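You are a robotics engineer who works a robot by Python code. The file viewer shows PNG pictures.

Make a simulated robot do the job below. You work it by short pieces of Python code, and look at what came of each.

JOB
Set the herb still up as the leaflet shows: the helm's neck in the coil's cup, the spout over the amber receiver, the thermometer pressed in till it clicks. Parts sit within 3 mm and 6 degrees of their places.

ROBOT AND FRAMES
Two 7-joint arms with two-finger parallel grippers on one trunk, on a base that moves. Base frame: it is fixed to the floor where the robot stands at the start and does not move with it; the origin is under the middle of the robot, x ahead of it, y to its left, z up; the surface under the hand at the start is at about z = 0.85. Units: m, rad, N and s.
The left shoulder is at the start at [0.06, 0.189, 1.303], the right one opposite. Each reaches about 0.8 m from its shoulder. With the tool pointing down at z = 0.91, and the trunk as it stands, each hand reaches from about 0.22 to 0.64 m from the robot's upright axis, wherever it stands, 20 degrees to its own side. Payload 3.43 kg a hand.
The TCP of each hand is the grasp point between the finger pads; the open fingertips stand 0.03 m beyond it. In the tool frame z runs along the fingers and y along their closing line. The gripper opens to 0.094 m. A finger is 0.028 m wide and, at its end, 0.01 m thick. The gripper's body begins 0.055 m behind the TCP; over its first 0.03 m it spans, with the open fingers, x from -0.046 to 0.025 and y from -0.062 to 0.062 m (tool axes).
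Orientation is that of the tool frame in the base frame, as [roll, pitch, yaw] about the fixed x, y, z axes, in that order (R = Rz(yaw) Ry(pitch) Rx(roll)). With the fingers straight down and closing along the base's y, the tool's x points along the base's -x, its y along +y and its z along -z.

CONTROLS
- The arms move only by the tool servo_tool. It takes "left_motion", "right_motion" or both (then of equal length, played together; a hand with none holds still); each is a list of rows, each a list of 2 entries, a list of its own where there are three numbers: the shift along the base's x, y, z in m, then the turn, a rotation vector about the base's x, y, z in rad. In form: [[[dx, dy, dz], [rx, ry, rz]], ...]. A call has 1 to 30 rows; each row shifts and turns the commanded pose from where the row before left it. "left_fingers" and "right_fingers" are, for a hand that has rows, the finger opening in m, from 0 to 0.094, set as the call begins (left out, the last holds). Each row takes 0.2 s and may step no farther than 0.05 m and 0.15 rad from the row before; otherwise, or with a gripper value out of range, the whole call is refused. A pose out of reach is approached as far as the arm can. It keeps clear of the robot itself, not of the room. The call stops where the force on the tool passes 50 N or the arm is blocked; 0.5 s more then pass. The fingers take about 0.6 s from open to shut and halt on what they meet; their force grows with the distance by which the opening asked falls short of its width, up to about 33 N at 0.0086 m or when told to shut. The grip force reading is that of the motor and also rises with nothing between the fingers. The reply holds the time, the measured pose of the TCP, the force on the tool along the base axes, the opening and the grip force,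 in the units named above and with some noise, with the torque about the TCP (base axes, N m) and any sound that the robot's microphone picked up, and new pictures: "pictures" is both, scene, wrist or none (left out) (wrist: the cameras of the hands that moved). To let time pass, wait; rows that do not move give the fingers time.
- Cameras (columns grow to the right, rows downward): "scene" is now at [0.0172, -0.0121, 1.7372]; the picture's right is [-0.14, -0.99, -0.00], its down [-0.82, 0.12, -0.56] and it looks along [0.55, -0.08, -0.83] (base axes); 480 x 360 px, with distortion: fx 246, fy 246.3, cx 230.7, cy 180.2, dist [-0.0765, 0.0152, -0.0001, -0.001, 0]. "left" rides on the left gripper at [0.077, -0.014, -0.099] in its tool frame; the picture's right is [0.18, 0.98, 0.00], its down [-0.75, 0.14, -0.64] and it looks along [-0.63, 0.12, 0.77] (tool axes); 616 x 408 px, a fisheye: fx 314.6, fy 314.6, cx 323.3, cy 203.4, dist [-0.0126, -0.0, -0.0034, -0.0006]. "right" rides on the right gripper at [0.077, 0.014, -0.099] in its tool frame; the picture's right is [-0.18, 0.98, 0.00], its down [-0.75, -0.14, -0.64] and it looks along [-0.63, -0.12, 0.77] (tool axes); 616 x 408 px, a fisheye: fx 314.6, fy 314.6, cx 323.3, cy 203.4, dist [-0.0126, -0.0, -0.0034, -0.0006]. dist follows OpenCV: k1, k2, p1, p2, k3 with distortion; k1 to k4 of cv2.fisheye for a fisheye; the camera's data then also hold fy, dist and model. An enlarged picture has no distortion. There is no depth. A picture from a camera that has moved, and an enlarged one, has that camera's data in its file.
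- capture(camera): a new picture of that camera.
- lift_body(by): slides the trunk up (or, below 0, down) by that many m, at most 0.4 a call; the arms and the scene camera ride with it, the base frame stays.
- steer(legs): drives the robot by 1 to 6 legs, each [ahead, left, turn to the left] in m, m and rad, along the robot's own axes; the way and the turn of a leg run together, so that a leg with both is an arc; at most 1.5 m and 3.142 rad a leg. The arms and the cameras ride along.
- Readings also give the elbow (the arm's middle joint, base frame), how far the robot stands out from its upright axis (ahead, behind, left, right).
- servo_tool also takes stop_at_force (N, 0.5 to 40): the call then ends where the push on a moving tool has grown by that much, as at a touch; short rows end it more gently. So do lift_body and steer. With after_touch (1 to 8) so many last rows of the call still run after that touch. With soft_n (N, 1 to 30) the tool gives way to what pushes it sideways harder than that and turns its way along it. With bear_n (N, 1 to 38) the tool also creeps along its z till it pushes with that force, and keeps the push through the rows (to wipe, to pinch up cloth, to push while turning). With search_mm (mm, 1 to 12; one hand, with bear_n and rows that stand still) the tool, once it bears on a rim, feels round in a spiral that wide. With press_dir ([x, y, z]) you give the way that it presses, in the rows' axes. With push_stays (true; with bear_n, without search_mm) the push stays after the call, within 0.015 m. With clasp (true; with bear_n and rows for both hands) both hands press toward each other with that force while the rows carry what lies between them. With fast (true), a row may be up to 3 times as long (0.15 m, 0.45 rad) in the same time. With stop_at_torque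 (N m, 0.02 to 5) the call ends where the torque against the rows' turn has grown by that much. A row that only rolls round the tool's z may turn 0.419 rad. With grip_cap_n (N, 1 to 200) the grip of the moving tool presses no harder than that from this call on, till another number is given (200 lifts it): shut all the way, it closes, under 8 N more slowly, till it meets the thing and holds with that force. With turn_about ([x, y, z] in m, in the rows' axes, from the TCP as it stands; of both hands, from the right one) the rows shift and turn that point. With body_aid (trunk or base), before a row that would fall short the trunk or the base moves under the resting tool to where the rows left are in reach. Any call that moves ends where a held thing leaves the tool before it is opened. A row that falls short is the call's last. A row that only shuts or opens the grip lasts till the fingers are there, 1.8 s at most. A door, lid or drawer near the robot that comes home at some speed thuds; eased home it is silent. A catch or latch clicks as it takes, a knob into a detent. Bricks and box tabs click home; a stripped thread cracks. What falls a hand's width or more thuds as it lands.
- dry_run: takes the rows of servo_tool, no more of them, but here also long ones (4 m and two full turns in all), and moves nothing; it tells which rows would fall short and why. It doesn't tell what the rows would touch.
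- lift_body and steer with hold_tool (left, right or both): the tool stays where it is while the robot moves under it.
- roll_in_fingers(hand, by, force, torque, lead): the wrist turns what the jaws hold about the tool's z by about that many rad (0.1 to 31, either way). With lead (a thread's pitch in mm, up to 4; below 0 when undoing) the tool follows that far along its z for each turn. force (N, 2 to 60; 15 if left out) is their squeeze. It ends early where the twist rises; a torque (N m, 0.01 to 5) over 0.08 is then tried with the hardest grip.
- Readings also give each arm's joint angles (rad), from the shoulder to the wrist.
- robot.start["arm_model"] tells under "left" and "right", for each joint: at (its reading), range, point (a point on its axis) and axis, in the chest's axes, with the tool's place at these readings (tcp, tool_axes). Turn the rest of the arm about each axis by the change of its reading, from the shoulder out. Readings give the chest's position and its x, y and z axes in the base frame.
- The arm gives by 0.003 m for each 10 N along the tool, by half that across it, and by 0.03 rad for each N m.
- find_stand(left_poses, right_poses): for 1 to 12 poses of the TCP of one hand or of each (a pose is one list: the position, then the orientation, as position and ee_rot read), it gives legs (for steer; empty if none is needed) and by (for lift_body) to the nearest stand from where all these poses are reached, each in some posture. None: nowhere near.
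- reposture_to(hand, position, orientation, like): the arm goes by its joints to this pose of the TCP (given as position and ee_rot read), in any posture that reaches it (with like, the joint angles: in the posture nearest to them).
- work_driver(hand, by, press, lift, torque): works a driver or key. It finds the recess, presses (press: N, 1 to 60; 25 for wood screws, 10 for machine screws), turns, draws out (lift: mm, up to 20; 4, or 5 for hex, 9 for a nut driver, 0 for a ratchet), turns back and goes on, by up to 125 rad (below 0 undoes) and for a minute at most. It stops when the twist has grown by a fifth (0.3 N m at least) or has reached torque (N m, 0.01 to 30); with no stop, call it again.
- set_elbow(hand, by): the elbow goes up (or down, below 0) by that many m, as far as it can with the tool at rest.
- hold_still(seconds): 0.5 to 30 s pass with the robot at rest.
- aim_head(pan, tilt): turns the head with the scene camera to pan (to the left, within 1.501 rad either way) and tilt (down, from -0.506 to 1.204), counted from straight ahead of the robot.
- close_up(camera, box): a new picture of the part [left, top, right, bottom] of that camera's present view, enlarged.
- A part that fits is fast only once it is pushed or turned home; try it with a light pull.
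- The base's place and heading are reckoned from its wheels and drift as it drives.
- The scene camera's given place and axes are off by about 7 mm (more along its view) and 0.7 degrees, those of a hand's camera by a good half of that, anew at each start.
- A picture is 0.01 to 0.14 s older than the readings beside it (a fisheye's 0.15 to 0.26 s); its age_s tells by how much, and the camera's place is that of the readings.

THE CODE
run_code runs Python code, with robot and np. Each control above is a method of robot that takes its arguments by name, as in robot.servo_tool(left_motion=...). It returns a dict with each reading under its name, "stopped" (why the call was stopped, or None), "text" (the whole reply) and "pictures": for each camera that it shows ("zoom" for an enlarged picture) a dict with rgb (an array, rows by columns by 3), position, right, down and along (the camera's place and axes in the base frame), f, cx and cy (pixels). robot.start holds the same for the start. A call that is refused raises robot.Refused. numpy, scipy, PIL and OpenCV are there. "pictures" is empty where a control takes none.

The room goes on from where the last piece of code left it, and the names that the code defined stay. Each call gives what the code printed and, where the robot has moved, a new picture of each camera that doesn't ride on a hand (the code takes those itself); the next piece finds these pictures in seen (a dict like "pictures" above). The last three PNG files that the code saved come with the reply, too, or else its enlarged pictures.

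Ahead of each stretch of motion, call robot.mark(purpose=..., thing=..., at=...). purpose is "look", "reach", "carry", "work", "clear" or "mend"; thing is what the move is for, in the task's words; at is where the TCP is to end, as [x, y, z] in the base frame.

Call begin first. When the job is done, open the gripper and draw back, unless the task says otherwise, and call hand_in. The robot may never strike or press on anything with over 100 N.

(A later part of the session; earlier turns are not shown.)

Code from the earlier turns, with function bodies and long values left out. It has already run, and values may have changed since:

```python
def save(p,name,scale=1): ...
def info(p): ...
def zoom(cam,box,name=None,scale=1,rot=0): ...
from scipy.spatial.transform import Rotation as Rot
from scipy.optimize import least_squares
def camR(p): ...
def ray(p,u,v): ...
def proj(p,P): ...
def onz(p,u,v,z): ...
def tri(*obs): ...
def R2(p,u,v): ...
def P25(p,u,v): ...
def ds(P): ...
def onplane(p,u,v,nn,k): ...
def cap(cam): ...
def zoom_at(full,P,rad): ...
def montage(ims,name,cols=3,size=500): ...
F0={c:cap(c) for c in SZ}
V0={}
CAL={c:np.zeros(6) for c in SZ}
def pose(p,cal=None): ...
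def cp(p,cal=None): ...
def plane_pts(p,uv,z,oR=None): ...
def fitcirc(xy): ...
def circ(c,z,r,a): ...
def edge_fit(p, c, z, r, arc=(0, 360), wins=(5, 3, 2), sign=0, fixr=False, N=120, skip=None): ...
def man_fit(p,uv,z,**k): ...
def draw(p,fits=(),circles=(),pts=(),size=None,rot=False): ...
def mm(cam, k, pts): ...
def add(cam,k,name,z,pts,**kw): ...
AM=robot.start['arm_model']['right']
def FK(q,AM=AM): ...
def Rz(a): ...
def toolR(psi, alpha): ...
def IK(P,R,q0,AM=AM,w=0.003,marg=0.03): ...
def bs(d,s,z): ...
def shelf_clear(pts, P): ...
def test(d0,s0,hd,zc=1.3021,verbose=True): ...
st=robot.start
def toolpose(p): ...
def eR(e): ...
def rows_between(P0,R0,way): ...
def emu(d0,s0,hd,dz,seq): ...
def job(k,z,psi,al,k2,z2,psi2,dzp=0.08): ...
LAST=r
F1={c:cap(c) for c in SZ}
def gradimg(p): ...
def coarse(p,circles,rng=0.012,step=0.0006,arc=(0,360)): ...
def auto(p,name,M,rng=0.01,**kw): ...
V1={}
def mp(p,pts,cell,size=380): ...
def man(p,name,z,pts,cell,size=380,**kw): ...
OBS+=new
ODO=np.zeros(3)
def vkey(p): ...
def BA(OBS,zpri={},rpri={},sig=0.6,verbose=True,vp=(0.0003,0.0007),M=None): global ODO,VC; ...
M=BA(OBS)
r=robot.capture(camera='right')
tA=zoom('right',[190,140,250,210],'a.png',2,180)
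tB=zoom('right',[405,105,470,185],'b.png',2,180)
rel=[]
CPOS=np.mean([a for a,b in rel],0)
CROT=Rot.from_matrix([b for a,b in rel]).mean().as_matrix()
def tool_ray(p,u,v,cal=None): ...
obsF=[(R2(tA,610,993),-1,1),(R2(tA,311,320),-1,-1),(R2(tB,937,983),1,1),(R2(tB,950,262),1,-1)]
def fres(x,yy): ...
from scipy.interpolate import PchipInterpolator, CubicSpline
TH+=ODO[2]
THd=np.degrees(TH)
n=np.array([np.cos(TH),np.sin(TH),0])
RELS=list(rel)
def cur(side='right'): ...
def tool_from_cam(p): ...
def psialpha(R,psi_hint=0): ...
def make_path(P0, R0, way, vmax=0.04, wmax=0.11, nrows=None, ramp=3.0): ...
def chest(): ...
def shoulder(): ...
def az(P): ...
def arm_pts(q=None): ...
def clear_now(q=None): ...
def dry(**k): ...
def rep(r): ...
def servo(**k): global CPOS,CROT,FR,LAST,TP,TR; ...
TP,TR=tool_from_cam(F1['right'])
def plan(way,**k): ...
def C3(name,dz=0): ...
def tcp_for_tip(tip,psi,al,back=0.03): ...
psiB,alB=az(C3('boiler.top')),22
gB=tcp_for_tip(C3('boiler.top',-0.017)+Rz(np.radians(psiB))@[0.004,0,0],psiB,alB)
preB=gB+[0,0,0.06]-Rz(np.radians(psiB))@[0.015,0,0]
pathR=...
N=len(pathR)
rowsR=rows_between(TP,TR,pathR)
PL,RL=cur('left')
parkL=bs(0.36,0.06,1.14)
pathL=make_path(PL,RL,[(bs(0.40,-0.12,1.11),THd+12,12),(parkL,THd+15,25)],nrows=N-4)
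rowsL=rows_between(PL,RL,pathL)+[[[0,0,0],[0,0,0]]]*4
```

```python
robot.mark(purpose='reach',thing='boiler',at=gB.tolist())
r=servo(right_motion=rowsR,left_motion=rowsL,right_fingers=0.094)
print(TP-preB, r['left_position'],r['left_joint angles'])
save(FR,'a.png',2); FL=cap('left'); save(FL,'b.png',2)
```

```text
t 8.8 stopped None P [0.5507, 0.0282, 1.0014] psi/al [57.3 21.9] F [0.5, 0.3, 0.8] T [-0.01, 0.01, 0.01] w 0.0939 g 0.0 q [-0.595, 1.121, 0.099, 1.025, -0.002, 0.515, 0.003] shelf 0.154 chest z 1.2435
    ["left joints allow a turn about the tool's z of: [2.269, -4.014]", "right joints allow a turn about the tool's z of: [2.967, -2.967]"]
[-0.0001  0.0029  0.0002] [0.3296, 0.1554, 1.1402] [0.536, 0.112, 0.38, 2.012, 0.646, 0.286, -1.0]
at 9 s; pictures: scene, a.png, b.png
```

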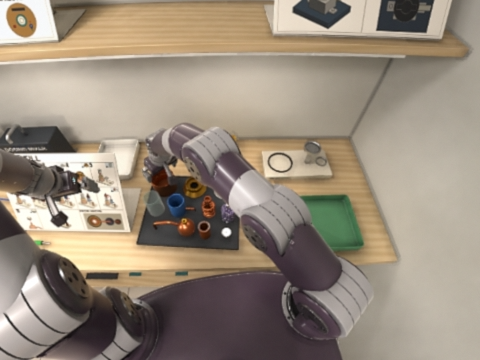

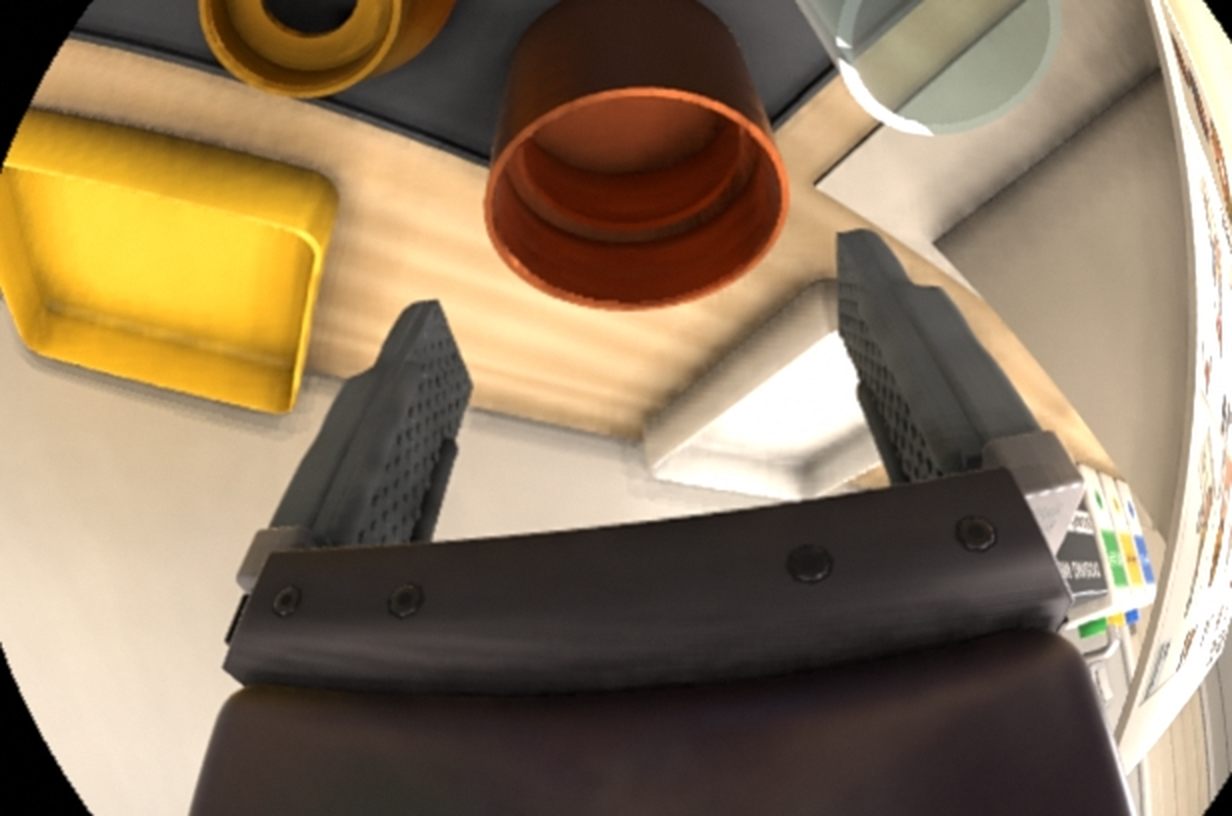

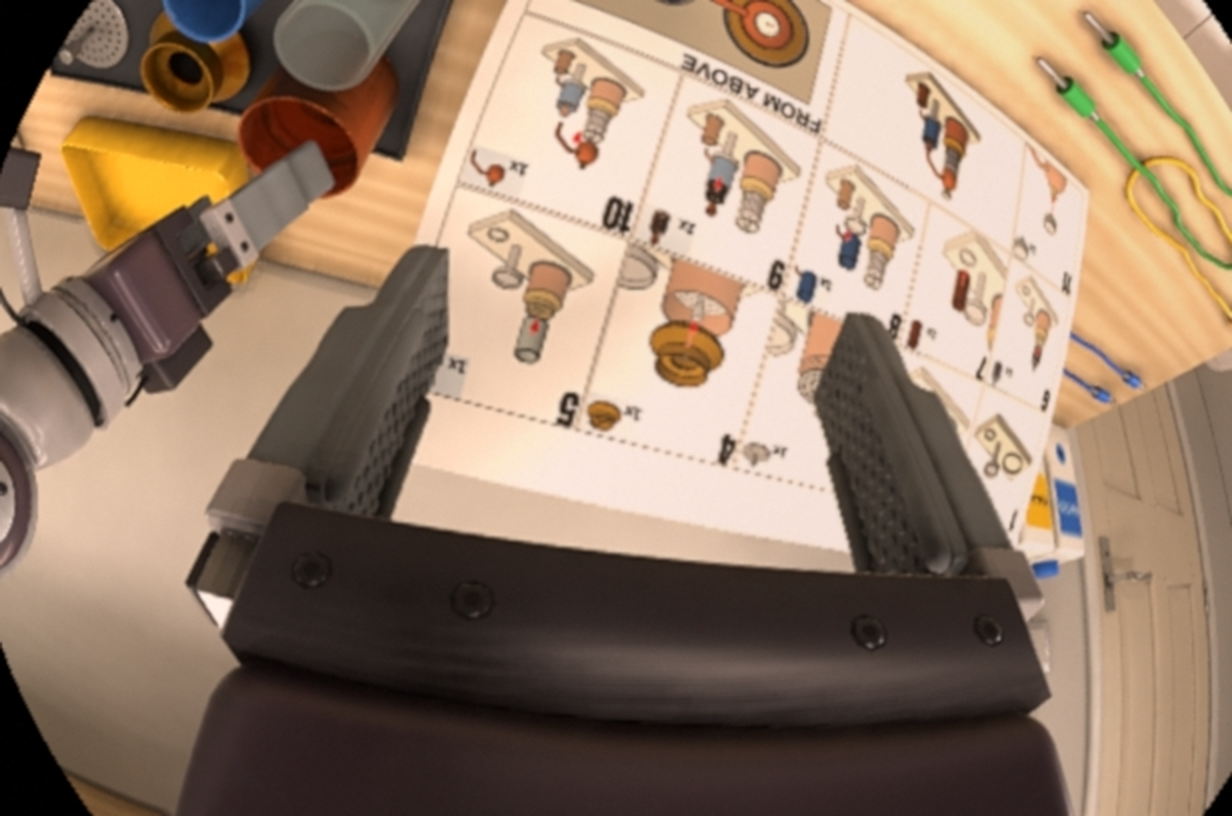

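```python
print(LAST['robot x, y, heading'],LAST['chest position'],RELS[-1][0],CPOS)
FS=cap('scene')
def look(F,name,rad=None,rng=0.004,dz=0,**kw):
    c,z,r=M[name]; p=zoom_at(F,np.r_[c,z+dz],rad or r*1.15+0.006); f=auto(p,name,M,rng,**kw); return f
new=[look(FR,'boiler.top'),look(FR,'lid.top'),look(FR,'glass.top'),look(FL,'boiler.top'),look(FL,'lid.top'),look(FL,'glass.top'),look(FL,'cooler.top'),look(FL,'sieve.disc'),
     look(FS,'ring.top',arc=(95,265)),look(FS,'dish.top'),look(FS,'small.top',arc=(95,265))]
pz=zoom_at(FR,C3('cooler.top'),0.06); new.append(auto(pz,'cooler.top',M,0.004))
new=[f for f in new if f]
montage([draw(f['pic'],[f],size=450) for f in new],'a.png',4,450)
```

```text
[0.0924, -0.3401, 0.405] [0.0913, -0.3391, 1.2435] [ 0.0761  0.0159 -0.0983] [ 0.0772  0.015  -0.0983]
right boiler.top d [-0.0001  0.0038] dr 0.0002 rms 0.30 frac 0.99
right lid.top d [0.0001 0.0035] dr 0.0001 rms 0.16 frac 0.78
right glass.top d [-0.0004  0.0037] dr 0.0001 rms 0.18 frac 0.88
left boiler.top d [-0.0012 -0.0005] dr -0.0001 rms 0.26 frac 0.78
left lid.top d [-0.0015  0.    ] dr -0.0001 rms 0.18 frac 0.99
left glass.top d [-0.001  -0.0002] dr -0.0001 rms 0.18 frac 0.95
left cooler.top d [-0.001  -0.0001] dr -0.0000 rms 0.13 frac 0.82
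left sieve.disc d [-0.0017  0.0003] dr 0.0000 rms 0.21 frac 0.92
scene ring.top d [-0.0007 -0.0001] dr 0.0001 rms 0.25 frac 1.00
scene dish.top d [-0.001   0.0004] dr 0.0000 rms 0.32 frac 0.97
scene small.top d [-0.004  -0.0041] dr -0.0002 rms 0.53 frac 0.53
right cooler.top d [-0.0003  0.0034] dr 0.0001 rms 0.12 frac 0.31
at 9 s; pictures: a.png
```

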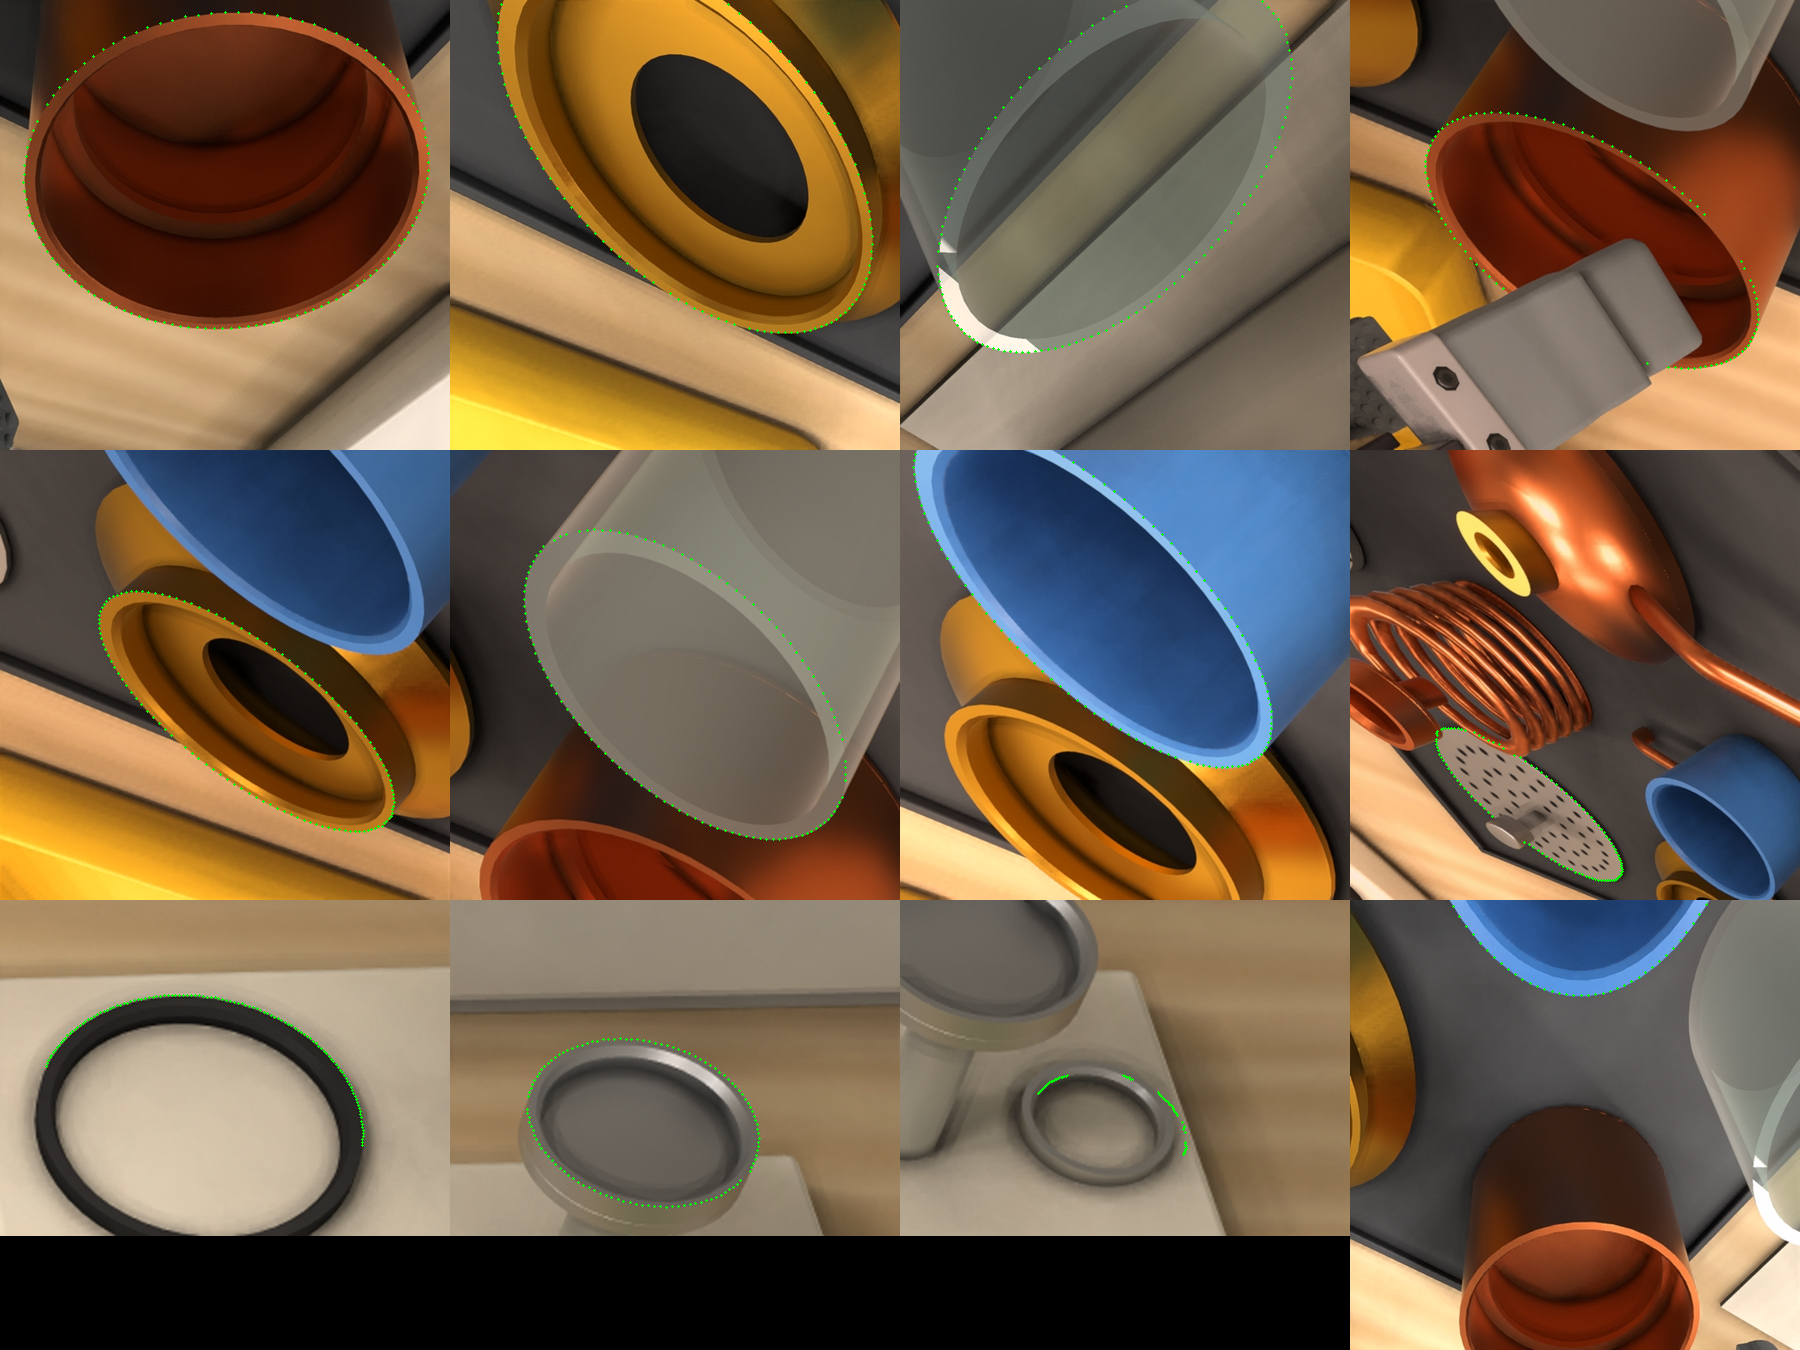

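```python
print(preB,LAST['right_position'],TP)
print(FR['position'],[f['pic']['position'] for f in new if f['pic']['cam']=='right'],cap('right')['position'])
OBS+=[f for f in new if f['name']!='small.top']
OBS=[f for f in OBS if f['name']!='small.top']; Msmall=M['small.top']
M=BA(OBS); M['small.top']=Msmall
for k,v in VC.items(): print(k,v)
```

```text
[0.5505 0.0266 1.0016] [0.5507, 0.0282, 1.0014] [0.5505 0.0296 1.0018]
[ 0.4794 -0.0535  1.0643] [array([ 0.4794, -0.0535,  1.0643]), array([ 0.4794, -0.0535,  1.0643]), array([ 0.4794, -0.0535,  1.0643]), array([ 0.4794, -0.0535,  1.0643])] [ 0.4794 -0.0535  1.0643]
basket.top     [ 0.4987 -0.2271] z 0.9545 r 0.0066 sd [0.0008 0.001 ] 0.0013
boiler.top     [0.5591 0.0487] z 0.9321 r 0.0449 sd [0.0009 0.001 ] 0.0014
coil.top       [ 0.5012 -0.1531] z 0.9550 r 0.0115 sd [0.0008 0.001 ] 0.0013
cooler.top     [ 0.4766 -0.041 ] z 0.9321 r 0.0289 sd [0.0008 0.0009] 0.0013
dish.top       [ 0.8242 -0.4848] z 0.9723 r 0.0340 sd [0.0012 0.0015] 0.0014
glass.top      [0.4585 0.0419] z 0.9471 r 0.0289 sd [0.0009 0.0009] 0.0013
helm.top       [ 0.4116 -0.0984] z 0.9320 r 0.0080 sd [0.0008 0.0009] 0.0013
lid.top        [ 0.5844 -0.0663] z 0.8971 r 0.0329 sd [0.0009 0.001 ] 0.0014
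receiver.top   [ 0.4124 -0.1674] z 0.9251 r 0.0190 sd [0.0008 0.0009] 0.0013
ring.top       [ 0.7888 -0.3747] z 0.8877 r 0.0518 sd [0.0011 0.0014] 0.0014
sieve.disc     [ 0.6094 -0.1803] z 0.8601 r 0.0405 sd [0.0009 0.0011] 0.0014
sieve.top      [ 0.6094 -0.1803] z 0.8946 r 0.0065 sd [0.0009 0.0011] 0.0014
thermo.top     [ 0.4282 -0.2406] z 0.8869 r 0.0156 sd [0.0008 0.001 ] 0.0014
scene [-0.0022  0.0017 -0.0075  0.0182  0.0035  0.0025] [0.001  0.0011 0.001  0.0008 0.0011 0.0012]
left [ 0.0044 -0.0026 -0.0003  0.0024 -0.0022  0.0034] [0.001  0.0011 0.0009 0.0007 0.0011 0.001 ]
right [ 0.0027  0.0029  0.0002  0.0131  0.01   -0.0054] [0.0011 0.0012 0.0008 0.0007 0.0011 0.001 ]
odo [ 0.0013 -0.0034 -0.0066] view corr max [0.0004 0.0005 0.0003 0.0009 0.0012 0.0007]
bad [('s', 0, 'sieve.top', 1.0), ('r', 0, 'sieve.top', 1.1), ('s', 0, 'basket.top', 1.0), ('l', 0, 'basket.top', 1.3), ('r', 1, 'basket.top', 1.1), ('l', 1, 'dish.top', 0.9)]
('left', np.float64(0.241), np.float64(0.085), np.float64(1.198)) [ 0.0004  0.0005 -0.     -0.0009  0.0005 -0.0002]
('left', np.float64(0.336), np.float64(-0.025), np.float64(1.23)) [-0.0001 -0.0001  0.0002  0.0009 -0.0012 -0.0004]
('left', np.float64(0.409), np.float64(-0.23), np.float64(1.17)) [-0.0003 -0.0005 -0.0002  0.      0.0007  0.0007]
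('right', np.float64(0.235), np.float64(-0.256), np.float64(1.232)) [ 0.0002 -0.     -0.0002 -0.0006  0.0012  0.    ]
('right', np.float64(0.406), np.float64(-0.482), np.float64(1.172)) [ 0.0002  0.0002  0.0003  0.0005 -0.0005 -0.0006]
('right', np.float64(0.479), np.float64(-0.054), np.float64(1.064)) [-0.0004 -0.0001 -0.0002  0.0005 -0.0004  0.0004]
('scene', np.float64(0.017), np.float64(-0.012), np.float64(1.737)) [ 0.0001  0.      0.     -0.0003 -0.0001  0.0004]
('scene', np.float64(0.11), np.float64(-0.344), np.float64(1.678)) [-0.0002  0.      0.      0.0002  0.0001 -0.0003]
('scene', np.float64(0.11), np.float64(-0.341), np.float64(1.678)) [ 0.     -0.0001 -0.      0.0002  0.     -0.0001]
at 9 s; pictures: none, as the robot has not moved
```

```python
print(F1['scene']['position'],FS['position'],F1['scene']['along'],FS['along'])
for rr,FF in((st,F0['left']),(LAST,FL)):
    Rt=eR(rr['left_ee_rot']); print('left rel',Rt.T@(np.array(FF['position'])-rr['left_position']))
for i in range(3):
    r=robot.hold_still(seconds=0.5); p=cap('right'); Rt=eR(r['right_ee_rot'])
    print(r['t'],r['right_position'],r['right_ee_rot'],p['position'],p['along'],Rt.T@(np.array(p['position'])-r['right_position']),r['chest position'],r['right_ft_force'])
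LAST=r
```

```text
[ 0.1097 -0.3445  1.6778] [ 0.1095 -0.341   1.6778] [ 0.5396  0.1472 -0.8289] [ 0.5397  0.1455 -0.8292]
left rel [ 0.0775 -0.0147 -0.0999]
left rel [ 0.0774 -0.016  -0.0998]
9.3 [0.5508, 0.0284, 1.0012] [3.141, 0.382, -2.142] [ 0.4796 -0.0533  1.0641] [ 0.5698  0.6691 -0.4771] [ 0.076   0.0158 -0.0983] [0.0914, -0.3389, 1.2435] [0.0, 0.9, 0.1]
9.8 [0.5509, 0.0284, 1.0011] [3.141, 0.382, -2.142] [ 0.4797 -0.0532  1.0641] [ 0.5698  0.6691 -0.4771] [ 0.0759  0.0158 -0.0984] [0.0914, -0.3389, 1.2435] [-0.8, -0.1, 0.8]
10.3 [0.5509, 0.0284, 1.0011] [3.141, 0.382, -2.142] [ 0.4796 -0.0533  1.0641] [ 0.5698  0.6691 -0.4771] [ 0.0761  0.0159 -0.0984] [0.0914, -0.3389, 1.2435] [1.1, 0.3, -0.1]
at 10 s; pictures: scene
```

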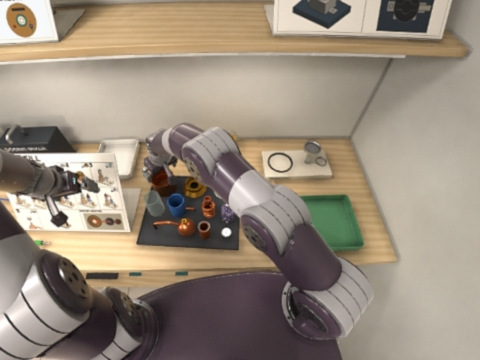

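```python
CPOS=np.array([0.0778,0.01455,-0.0983]); CROT=Rot.from_matrix([b for a,b in RELS]).mean().as_matrix()
s=least_squares(fres,[0,0,0,0.014,0,0,0],args=(0.0478,),x_scale=.001); print(s.x,s.cost)
CAL['right']=np.r_[s.x[:3],CAL['right'][3:]+s.x[4:7]]; CALR=CAL['right'].copy(); print(CALR)
def servo(**k):
    global LAST,FR,TP,TR
    r=robot.servo_tool(**k); LAST=r; rep(r); FR=cap('right'); TP,TR=tool_from_cam(FR)
    return r
def fit3d(f,r):
    p=f['pic']; oR=pose(p); uv=f['uv']; px=np.linalg.norm(np.r_[f['c'],f['z']]-oR[0])/p['f']
    s=least_squares(lambda v:(np.linalg.norm(plane_pts(p,uv,v[2],oR)[:,:2]-v[:2],axis=1)-r)/px,np.r_[f['c'],f['z']],x_scale=px,loss='soft_l1',f_scale=0.5)
    return s.x
RAD={'boiler.top':0.045,'glass.top':0.029,'cooler.top':0.029,'lid.top':0.033,'receiver.top':0.019,'coil.top':0.0115,'helm.top':0.008,'sieve.disc':0.0405,'dish.top':0.034,'ring.top':0.052,'thermo.top':0.0156}
FR=cap('right'); TP,TR=tool_from_cam(FR)
for nm in('boiler.top','lid.top','glass.top'):
    f=look(FR,nm); X=fit3d(f,RAD[nm]); print(nm,X,X-C3(nm))
    if nm=='boiler.top': XB=X; fB=f
print(TP,psialpha(TR))
```

```text
[ 0.0001  0.0028  0.0002  0.0137  0.0001 -0.0009  0.0012] 2.66331419537564
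[ 0.0001  0.0028  0.0002  0.0132  0.0091 -0.0042]
right boiler.top d [ 0.0018 -0.0015] dr -0.0002 rms 0.25 frac 0.93
boiler.top [0.5616 0.048  0.9311] [ 0.0024 -0.0007 -0.001 ]
right lid.top d [ 0.0017 -0.001 ] dr -0.0001 rms 0.18 frac 0.77
lid.top [ 0.5868 -0.0674  0.896 ] [ 0.0024 -0.0011 -0.0011]
right glass.top d [ 0.0023 -0.0014] dr -0.0002 rms 0.19 frac 0.96
glass.top [0.4606 0.0413 0.946 ] [ 0.0021 -0.0006 -0.001 ]
[0.5506 0.0304 1.0018] (np.float64(57.34138096126392), np.float64(21.823286838934113))
at 10 s; pictures: 191_zoom.png, 192_zoom.png, 193_zoom.png
```

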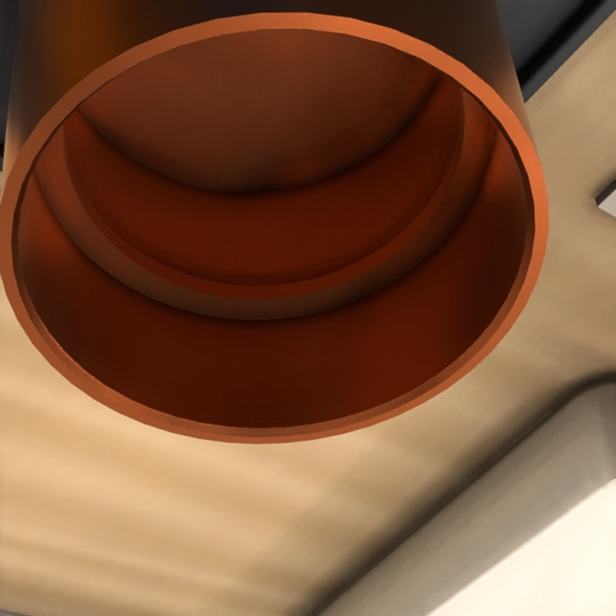

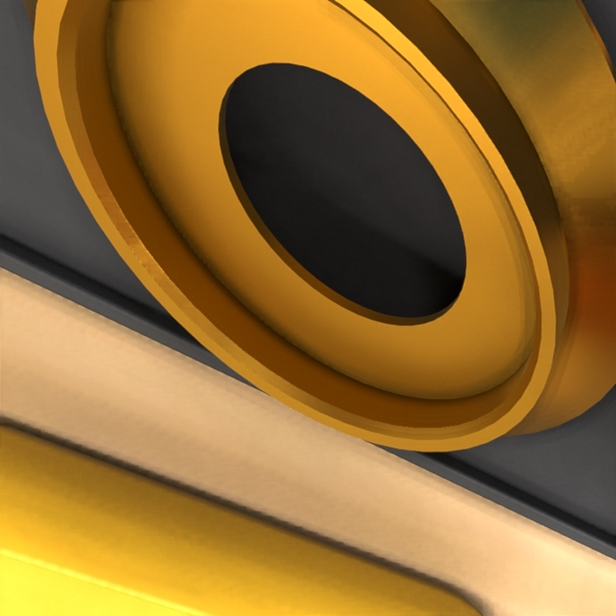

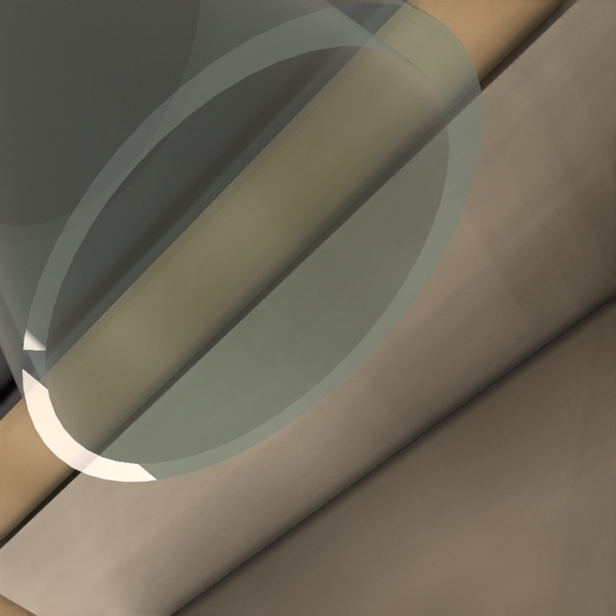

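```python
def prof(p,c,uv,r=None,z=None):
    # point on a surface of revolution about the vertical axis at c: given r find z, or given z find r
    o,R=pose(p); d=R@np.array([(uv[0]-p['cx'])/p['f'],(uv[1]-p['cy'])/p['f'],1.])
    if z is not None: X=o+d*(z-o[2])/d[2]; return np.linalg.norm(X[:2]-c[:2])
    a=d[:2]@d[:2]; b=2*d[:2]@(o[:2]-c[:2]); cc=(o[:2]-c[:2])@(o[:2]-c[:2])-r*r; D=np.sqrt(max(0,b*b-4*a*cc))
    return [round(float(o[2]+d[2]*k),4) for k in((-b-D)/(2*a),(-b+D)/(2*a))]
p=fB['pic']
print('boiler inner r at top',prof(p,XB,(290,29),z=XB[2]),prof(p,XB,(265,436),z=XB[2]))
for nm,uv,r_ in[('chamfer low',(265,428),0.042),('ledge at wall',(250,320),0.042),('ledge inner',(250,298),0.038),('ledge low',(250,283),0.038),('floor',(245,192),0.042)]: print(nm,prof(p,XB,uv,r=r_))
# glass bottom
g=V1['left','glass']; gs=V1['scene','glass']
g0=V0['left','glass']; f=[f for f in OBS if f['pic'] is g0][0]; Xg=fit3d(f,0.029)
for zz in(0.856,0.858,0.86):
    e=edge_fit(g0,Xg[:2],zz,0.029,arc=(-80,80),wins=(6,3,2)); print(Xg,fit3d(e,0.029),e['frac'])
montage([draw(g0,[e],size=700),draw(p,circles=[(XB,XB[2]-0.03,0.042),(XB,XB[2]-0.03,0.038),(XB,XB[2]-0.069,0.042)],size=700)],'a.png',2,700)
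```

```text
boiler inner r at top 0.04267779123244547 0.04264750001169286
chamfer low [0.9967, 0.9296]
ledge at wall [0.9816, 0.9001]
ledge inner [0.9742, 0.8977]
ledge low [0.9718, 0.8933]
floor [0.9611, 0.8597]
[0.4571 0.0489 0.9471] [0.4575 0.0492 0.8559] 1.0
[0.4571 0.0489 0.9471] [0.4575 0.0492 0.8558] 1.0
[0.4571 0.0489 0.9471] [0.4575 0.0492 0.8559] 1.0
at 10 s; pictures: a.png
```

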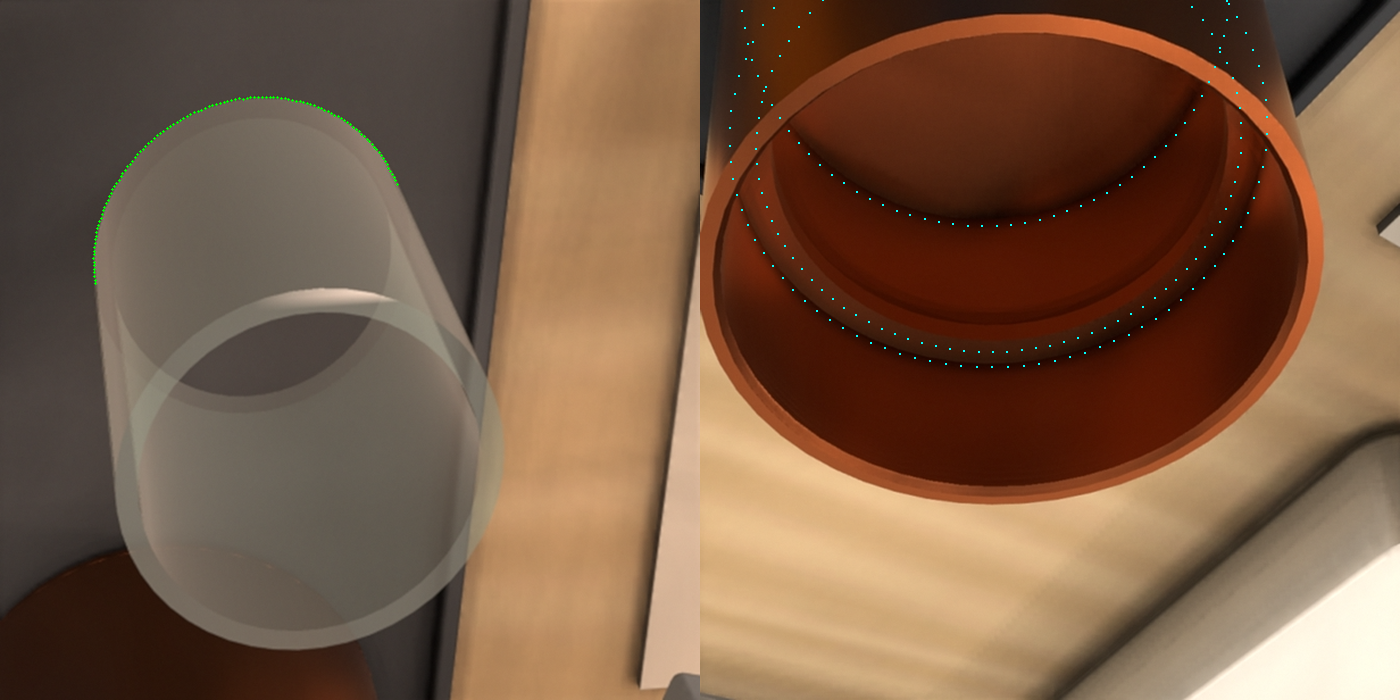

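```python
def hdir(psi): return np.array([np.cos(np.radians(psi)),np.sin(np.radians(psi)),0])
UP=np.array([0,0,1.])
gB=tcp_for_tip(XB-0.017*UP+0.004*hdir(psiB),psiB,alB)
rows=plan([(gB+0.032*UP-0.005*hdir(psiB),psiB,alB),(gB,psiB,alB)],vmax=0.012,ramp=1.5); print(len(rows))
robot.mark(purpose='reach',thing='boiler',at=gB.tolist())
r=servo(right_motion=rows,stop_at_force=6); print(TP-gB)
M['boiler.top']=(XB[:2],XB[2],0.045)
f=look(FR,'boiler.top',rad=0.06); X=fit3d(f,0.045); print(X-XB,'in tool',TR.T@(X-TP))
draw(f['pic'],[f],size=900,rot=True).save('a.png')
```

```text
7
t 13.4 stopped None P [0.557, 0.0387, 0.9429] psi/al [57.3 21.9] F [0.5, -0.2, 0.1] T [0.01, 0.01, -0.04] w 0.0939 g 0.0 q [-0.595, 1.323, 0.073, 0.853, -0.002, 0.51, 0.003] shelf 0.176 chest z 1.2435
    ["right joints allow a turn about the tool's z of: [2.967, -2.967]"]
[-0.0015 -0.0017 -0.0002]
right boiler.top d [-0.0009 -0.0005] dr -0.0003 rms 0.39 frac 0.95
[-0.0004  0.0001 -0.0005] in tool [-0.0045  0.0001  0.0138]
at 13 s; pictures: scene, a.png
```

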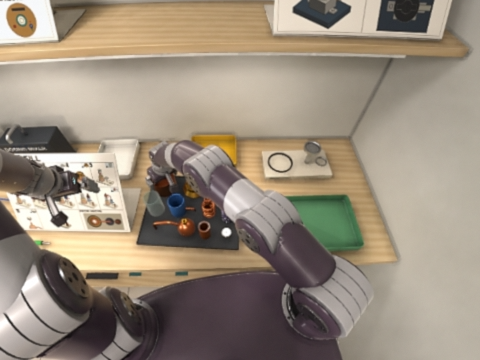

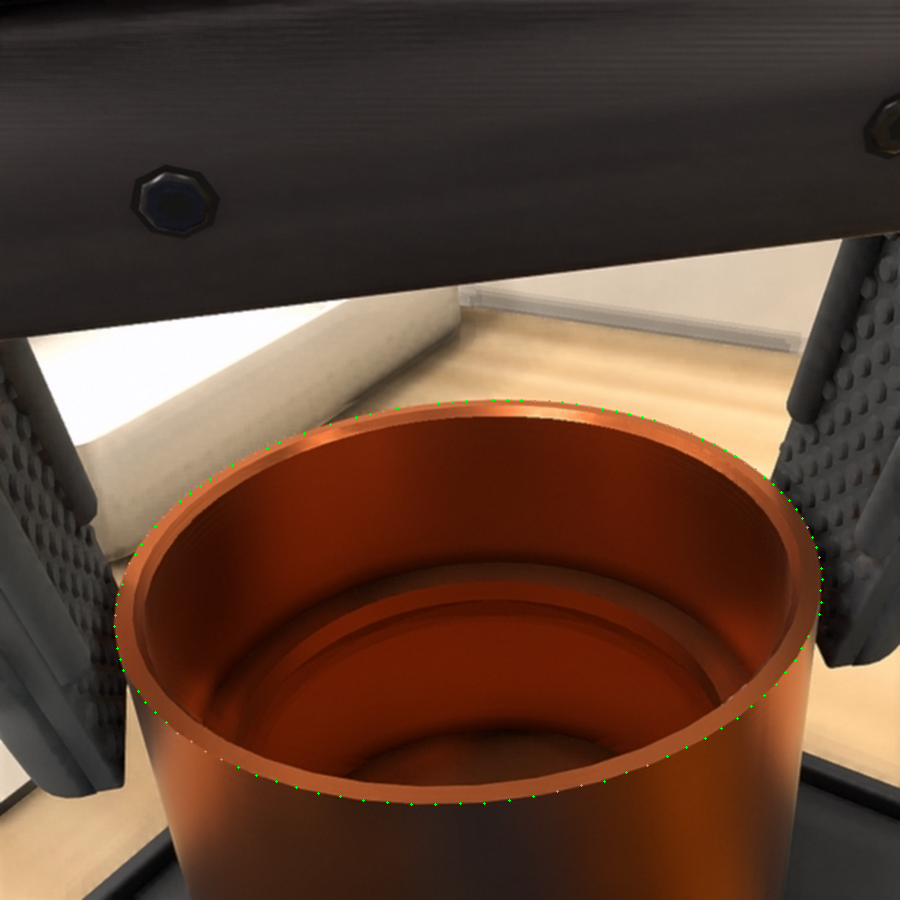

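```python
ZERO=[[0,0,0],[0,0,0]]
robot.mark(purpose='reach',thing='boiler',at=TP.tolist())
r=servo(right_motion=[ZERO],right_fingers=0.0)
def axis_fit(f,r):
    # full pose of a circle (centre and normal) from its edge points
    p=f['pic']; o,R=pose(p); uv=f['uv']; D=np.c_[(uv[:,0]-p['cx'])/p['f'],(uv[:,1]-p['cy'])/p['f'],np.ones(len(uv))]@R.T; X0=fit3d(f,r); px=np.linalg.norm(X0-o)/p['f']
    def g(v):
        nn=np.array([v[3],v[4],1.]); X=o+D*(((v[:3]-o)@nn)/(D@nn))[:,None]; return (np.linalg.norm(X-v[:3],axis=1)-r)/px
    s=least_squares(g,np.r_[X0,0,0],x_scale=[px]*3+[.01]*2,loss='soft_l1',f_scale=0.5); return s.x[:3],s.x[3:]
f=look(FR,'boiler.top',rad=0.06); X,tl=axis_fit(f,0.045); print(X,'tilt deg',np.degrees(tl)); HOLD=TR.T@(fit3d(f,0.045)-TP); print(HOLD)
def tcp_for(X,psi,al,H=None): return np.array(X)-toolR(psi,al)@(HOLD if H is None else H)
psiR=az(C3('ring.top')); ringC=C3('ring.top')
pre=tcp_for(ringC+(0.075+0.022)*UP,psiR,alB)
way=[(TP+0.05*UP-0.004*hdir(psiB),psiB-1,alB),(bs(0.545,-0.22,1.025),az(bs(0.545,-0.22,0)),alB),(bs(0.59,-0.44,1.025),az(bs(0.59,-0.44,0)),alB),(pre,psiR,alB)]
rows=plan(way,vmax=0.035); print(len(rows),dry(right_motion=rows+[[[0,0,-0.03],[0,0,0]]]))
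draw(f['pic'],[f],size=600,rot=True).save('a.png')
```

```text
t 14.6 stopped None P [0.5567, 0.0386, 0.9426] psi/al [57.3 21.9] F [0.0, 0.1, 1.0] T [-0.04, -0.08, 0.03] w 0.0886 g 32.8 q [-0.597, 1.318, 0.079, 0.859, -0.009, 0.499, 0.01] shelf 0.177 chest z 1.2435
    ["right joints allow a turn about the tool's z of: [2.967, -2.967]"]
right boiler.top d [-0.001  -0.0027] dr -0.0005 rms 0.48 frac 0.94
[0.5613 0.0461 0.9303] tilt deg [ 0.1287 -0.0581]
[-0.0045 -0.      0.0135]
19 every row is in reach
at 15 s; pictures: scene, a.png
```

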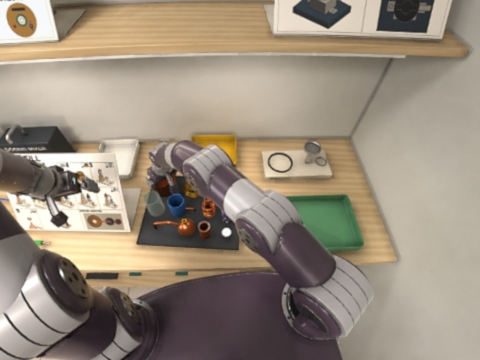

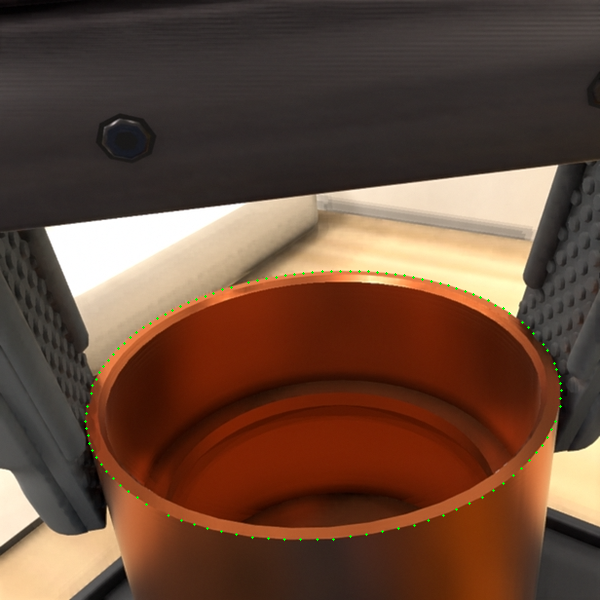

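```python
_cap=cap; _zoom_at=zoom_at
def fixpose(p):
    if p['cam']=='right':
        P,Rt=cur(); Rc=Rt@CROT; p['given']=np.array(p['position']); p.update(position=P+Rt@CPOS,right=Rc[:,0],down=Rc[:,1],along=Rc[:,2])
    return p
def cap(c): return fixpose(_cap(c))
def zoom_at(F,P,rad): return fixpose(_zoom_at(F,P,rad))
robot.mark(purpose='carry',thing='boiler',at=pre.tolist())
r=servo(right_motion=rows); print(TP-pre, FR['given']-FR['position'])
M['boiler.top']=((TP+TR@HOLD)[:2],(TP+TR@HOLD)[2],0.045)
f=look(FR,'boiler.top',rad=0.06); X,tl=axis_fit(f,0.045); print(X,'tilt deg',np.degrees(tl),TR.T@(fit3d(f,0.045)-TP))
pz=zoom_at(FR,ringC+0.02*UP,0.075); draw(pz,circles=[M['ring.top'],(X,X[2]-0.075,0.045)],size=1000,rot=True).save('a.png')
FL=cap('left'); pl=zoom_at(FL,ringC+0.2*UP,0.25); draw(pl,size=900,rot=True).save('b.png')
```

```text
t 19.4 stopped None P [0.7817, -0.3762, 0.995] psi/al [11.2 22.1] F [-0.4, 0.9, -2.6] T [-0.02, -0.01, 0.03] w 0.0886 g 33.0 q [0.206, 0.935, 0.251, 1.227, -0.009, 0.342, 0.012] shelf 0.078 chest z 1.2439
    ["right joints allow a turn about the tool's z of: [2.967, -2.967]"]
[ 0.0019  0.0003 -0.0005] [-0.0008  0.0003  0.0011]
right boiler.top d [-0.0001 -0.    ] dr -0.0001 rms 0.43 frac 0.89
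[ 0.7908 -0.3745  0.9841] tilt deg [ 0.0429 -0.1187] [-0.0045 -0.      0.0137]
at 19 s; pictures: scene, a.png, b.png
```

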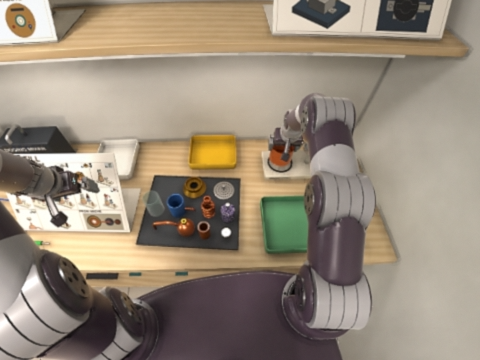

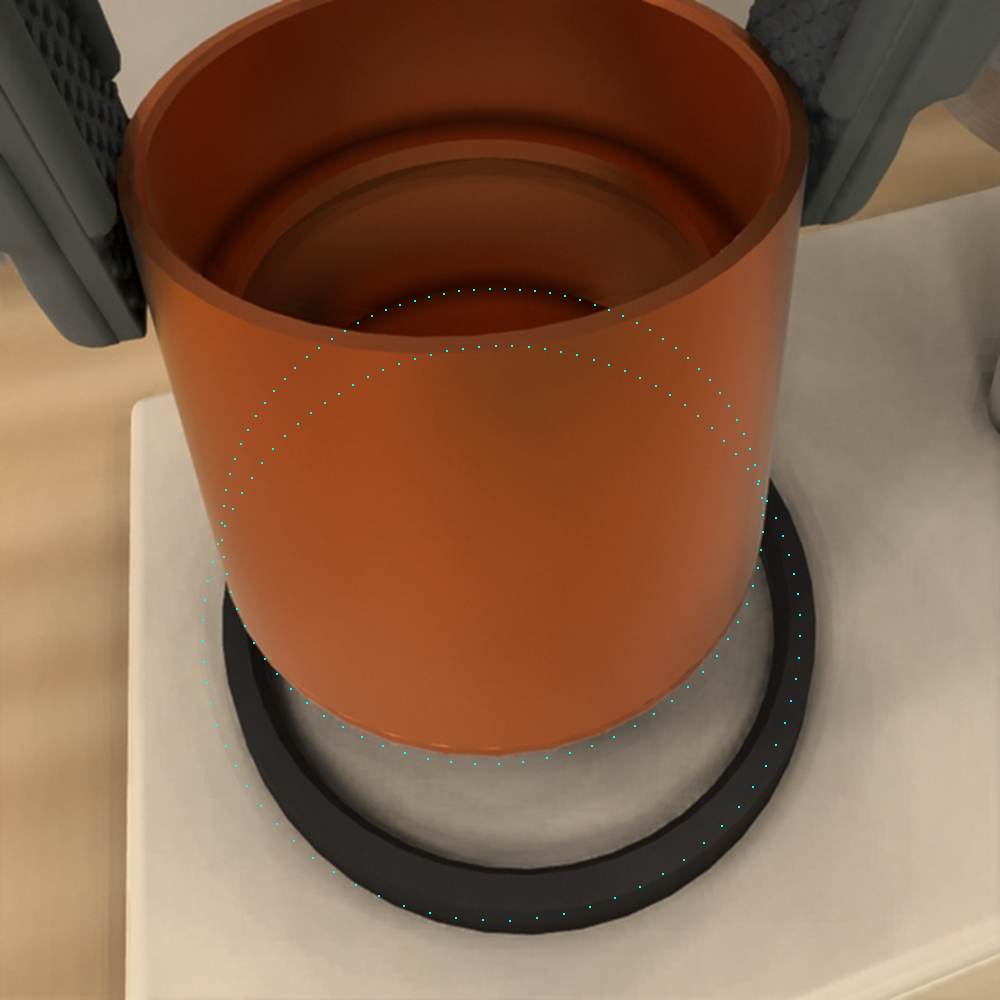

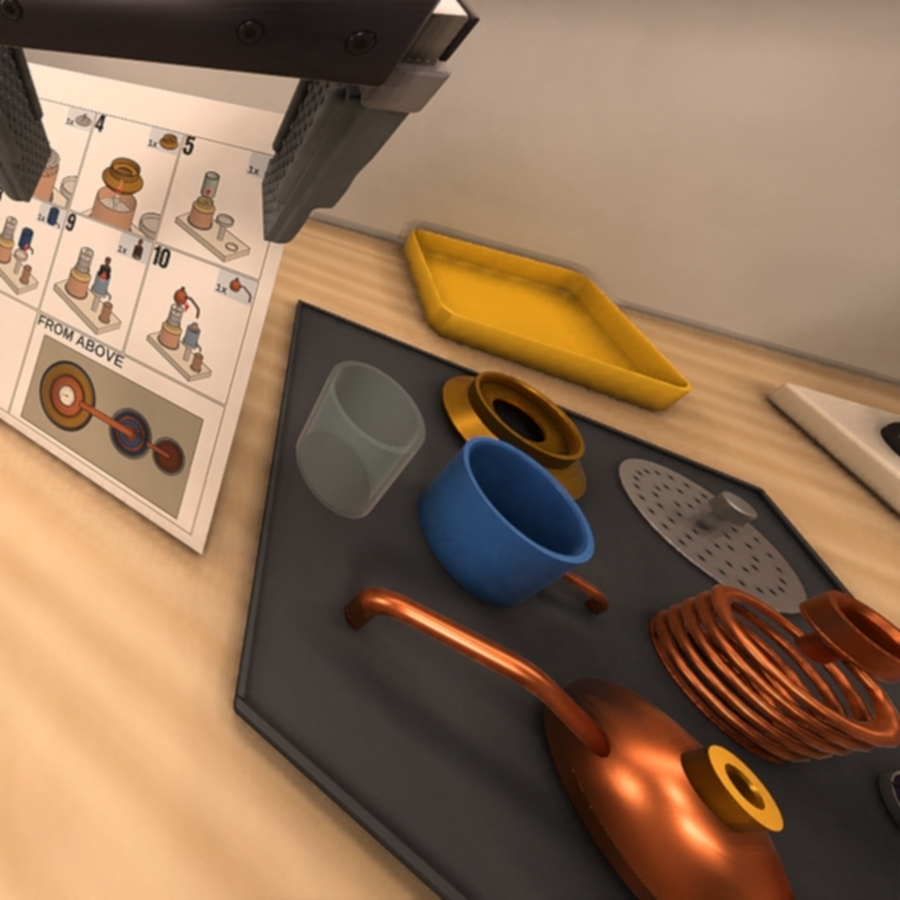

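```python
fb=man_fit(pz,mp(pz,[(232,700),(330,877),(520,933),(700,868),(800,725)],(0,0),1000),0.881,arc=(-70,70),wins=(4,2)); Xb=fit3d(fb,0.052); print('bottom',Xb,fb['r'],fb['frac'],fb['rms'])
pe=dict(pz); pe.pop('_s',None); pe.pop('_g',None); pe['rgb']=np.clip(pz['rgb'].astype(float)*4,0,255).astype(np.uint8)
ft=edge_fit(pe,Xb[:2],Xb[2]+0.006,0.052,arc=(-50,50),wins=(3,2),fixr=True); print('top',ft['c'],ft['frac'],ft['rms'])
fi=man_fit(pz,mp(pz,[(283,690),(370,825),(520,868),(680,812),(772,640)],(0,0),1000),0.887,arc=(-75,75),wins=(4,2)); print('inner',fi['c'],fi['r'],fi['frac'])
montage([draw(pe,[fb,ft,fi],size=900,rot=True)],'a.png',1,900)
```

```text
Traceback (most recent call last):
  File "code36", line 2, in <module>
    fb=man_fit(pz,mp(pz,[(232,700),(330,877),(520,933),(700,868),(800,725)],(0,0),1000),0.881,arc=(-70,70),wins=(4,2)); Xb=fit3d(fb,0.052); print('bottom',Xb,fb['r'],fb['frac'],fb['rms'])
                                                                                                                           ~~~~~^^^^^^^^^^
  File "code31", line 10, in fit3d
    p=f['pic']; oR=pose(p); uv=f['uv']; px=np.linalg.norm(np.r_[f['c'],f['z']]-oR[0])/p['f']
      ~^^^^^^^
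TypeError: 'NoneType' object is not subscriptable
at 19 s; pictures: none, as the robot has not moved
```

```python
def mr(p,pts,size,cell=(0,0)):
    q=np.array(pts,float)-[cell[0]*size,cell[1]*size]; return mp(p,size-1-q,(0,0),size)
def bright(p,g=3):
    q={k:v for k,v in p.items() if k not in('_s','_g')}; q['rgb']=np.clip(p['rgb'].astype(float)*g,0,255).astype(np.uint8); return q
fb=man_fit(pz,mr(pz,[(232,700),(330,877),(520,933),(700,868),(800,725)],1000),0.881,arc=(-70,70),wins=(4,2)); Xb=fit3d(fb,0.052); print('bottom',Xb,fb['r'],fb['frac'],fb['rms'])
pe=bright(pz,4)
ft=edge_fit(pe,Xb[:2],Xb[2]+0.006,0.052,arc=(-50,50),wins=(3,2),fixr=True); print('top',ft['c'],ft['frac'],ft['rms'])
fi=man_fit(pz,mr(pz,[(283,690),(370,825),(520,868),(680,812),(772,640)],1000),0.887,arc=(-75,75),wins=(4,2)); print('inner',fi['c'],fi['r'],fi['frac'])
montage([draw(pe,[fb,ft,fi],size=900,rot=True)],'a.png',1,900)
```

```text
bottom [ 0.7904 -0.3777  0.8796] 0.05158030046020707 1.0 0.17455489179863765
top [ 0.7907 -0.3778] 0.8083333333333333 0.26582063860189703
inner [ 0.7876 -0.3779] 0.04447519872578448 0.8083333333333333
at 19 s; pictures: a.png
```

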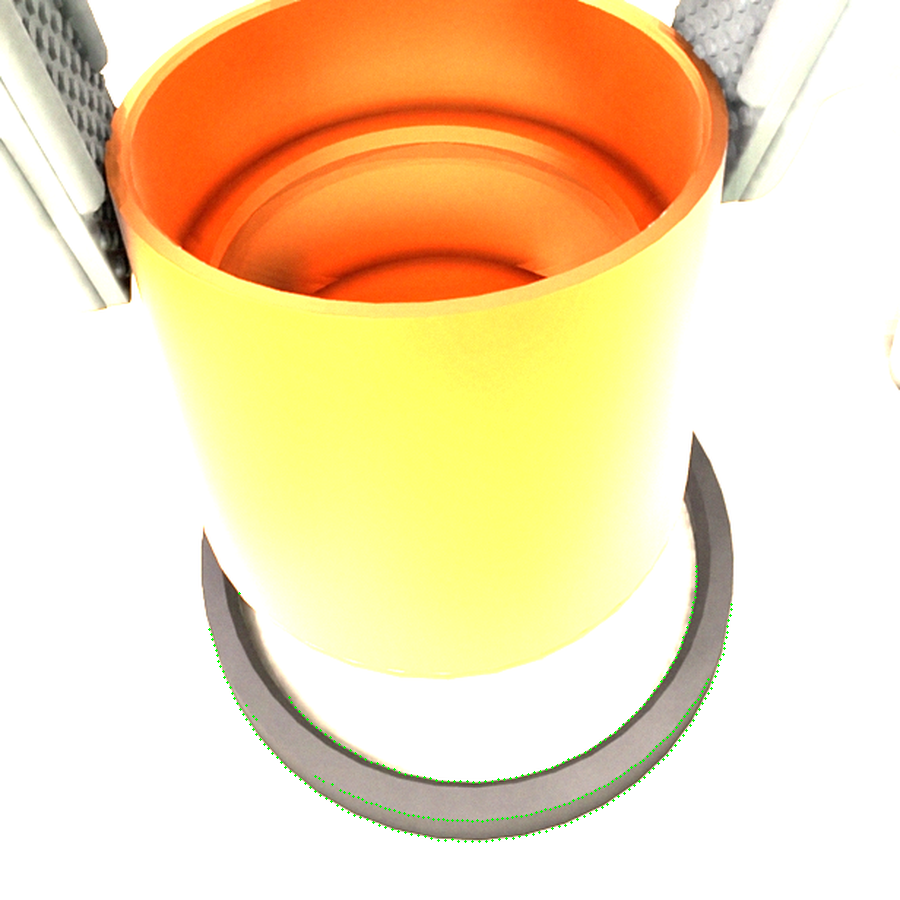

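```python
AX=np.array([0.7905,-0.3777]); ZB=0.880
tgt=tcp_for(np.r_[AX,ZB+0.075-0.002],psiR,alB)
rows=plan([(tgt+0.018*UP,psiR,alB),(tgt,psiR,alB)],vmax=0.006,ramp=1.5); print(len(rows))
robot.mark(purpose='carry',thing='boiler',at=tgt.tolist())
r=servo(right_motion=rows,stop_at_force=4); print(TP-tgt,'boiler top',TP+TR@HOLD)
pz=zoom_at(FR,ringC+0.02*UP,0.075); draw(pz,circles=[(AX,ZB,0.052)],size=900,rot=True).save('a.png')
```

```text
7
t 21.4 stopped None P [0.7811, -0.3794, 0.9654] psi/al [11.3 22.1] F [0.2, -0.6, -1.7] T [-0.02, -0.01, 0.03] w 0.0886 g 33.0 q [0.213, 0.998, 0.265, 1.194, -0.005, 0.297, 0.002] shelf 0.086 chest z 1.2439
    ["right joints allow a turn about the tool's z of: [2.967, -2.967]"]
[-0.0004  0.0001  0.0015] boiler top [ 0.7901 -0.3776  0.9546]
at 21 s; pictures: scene, a.png
```

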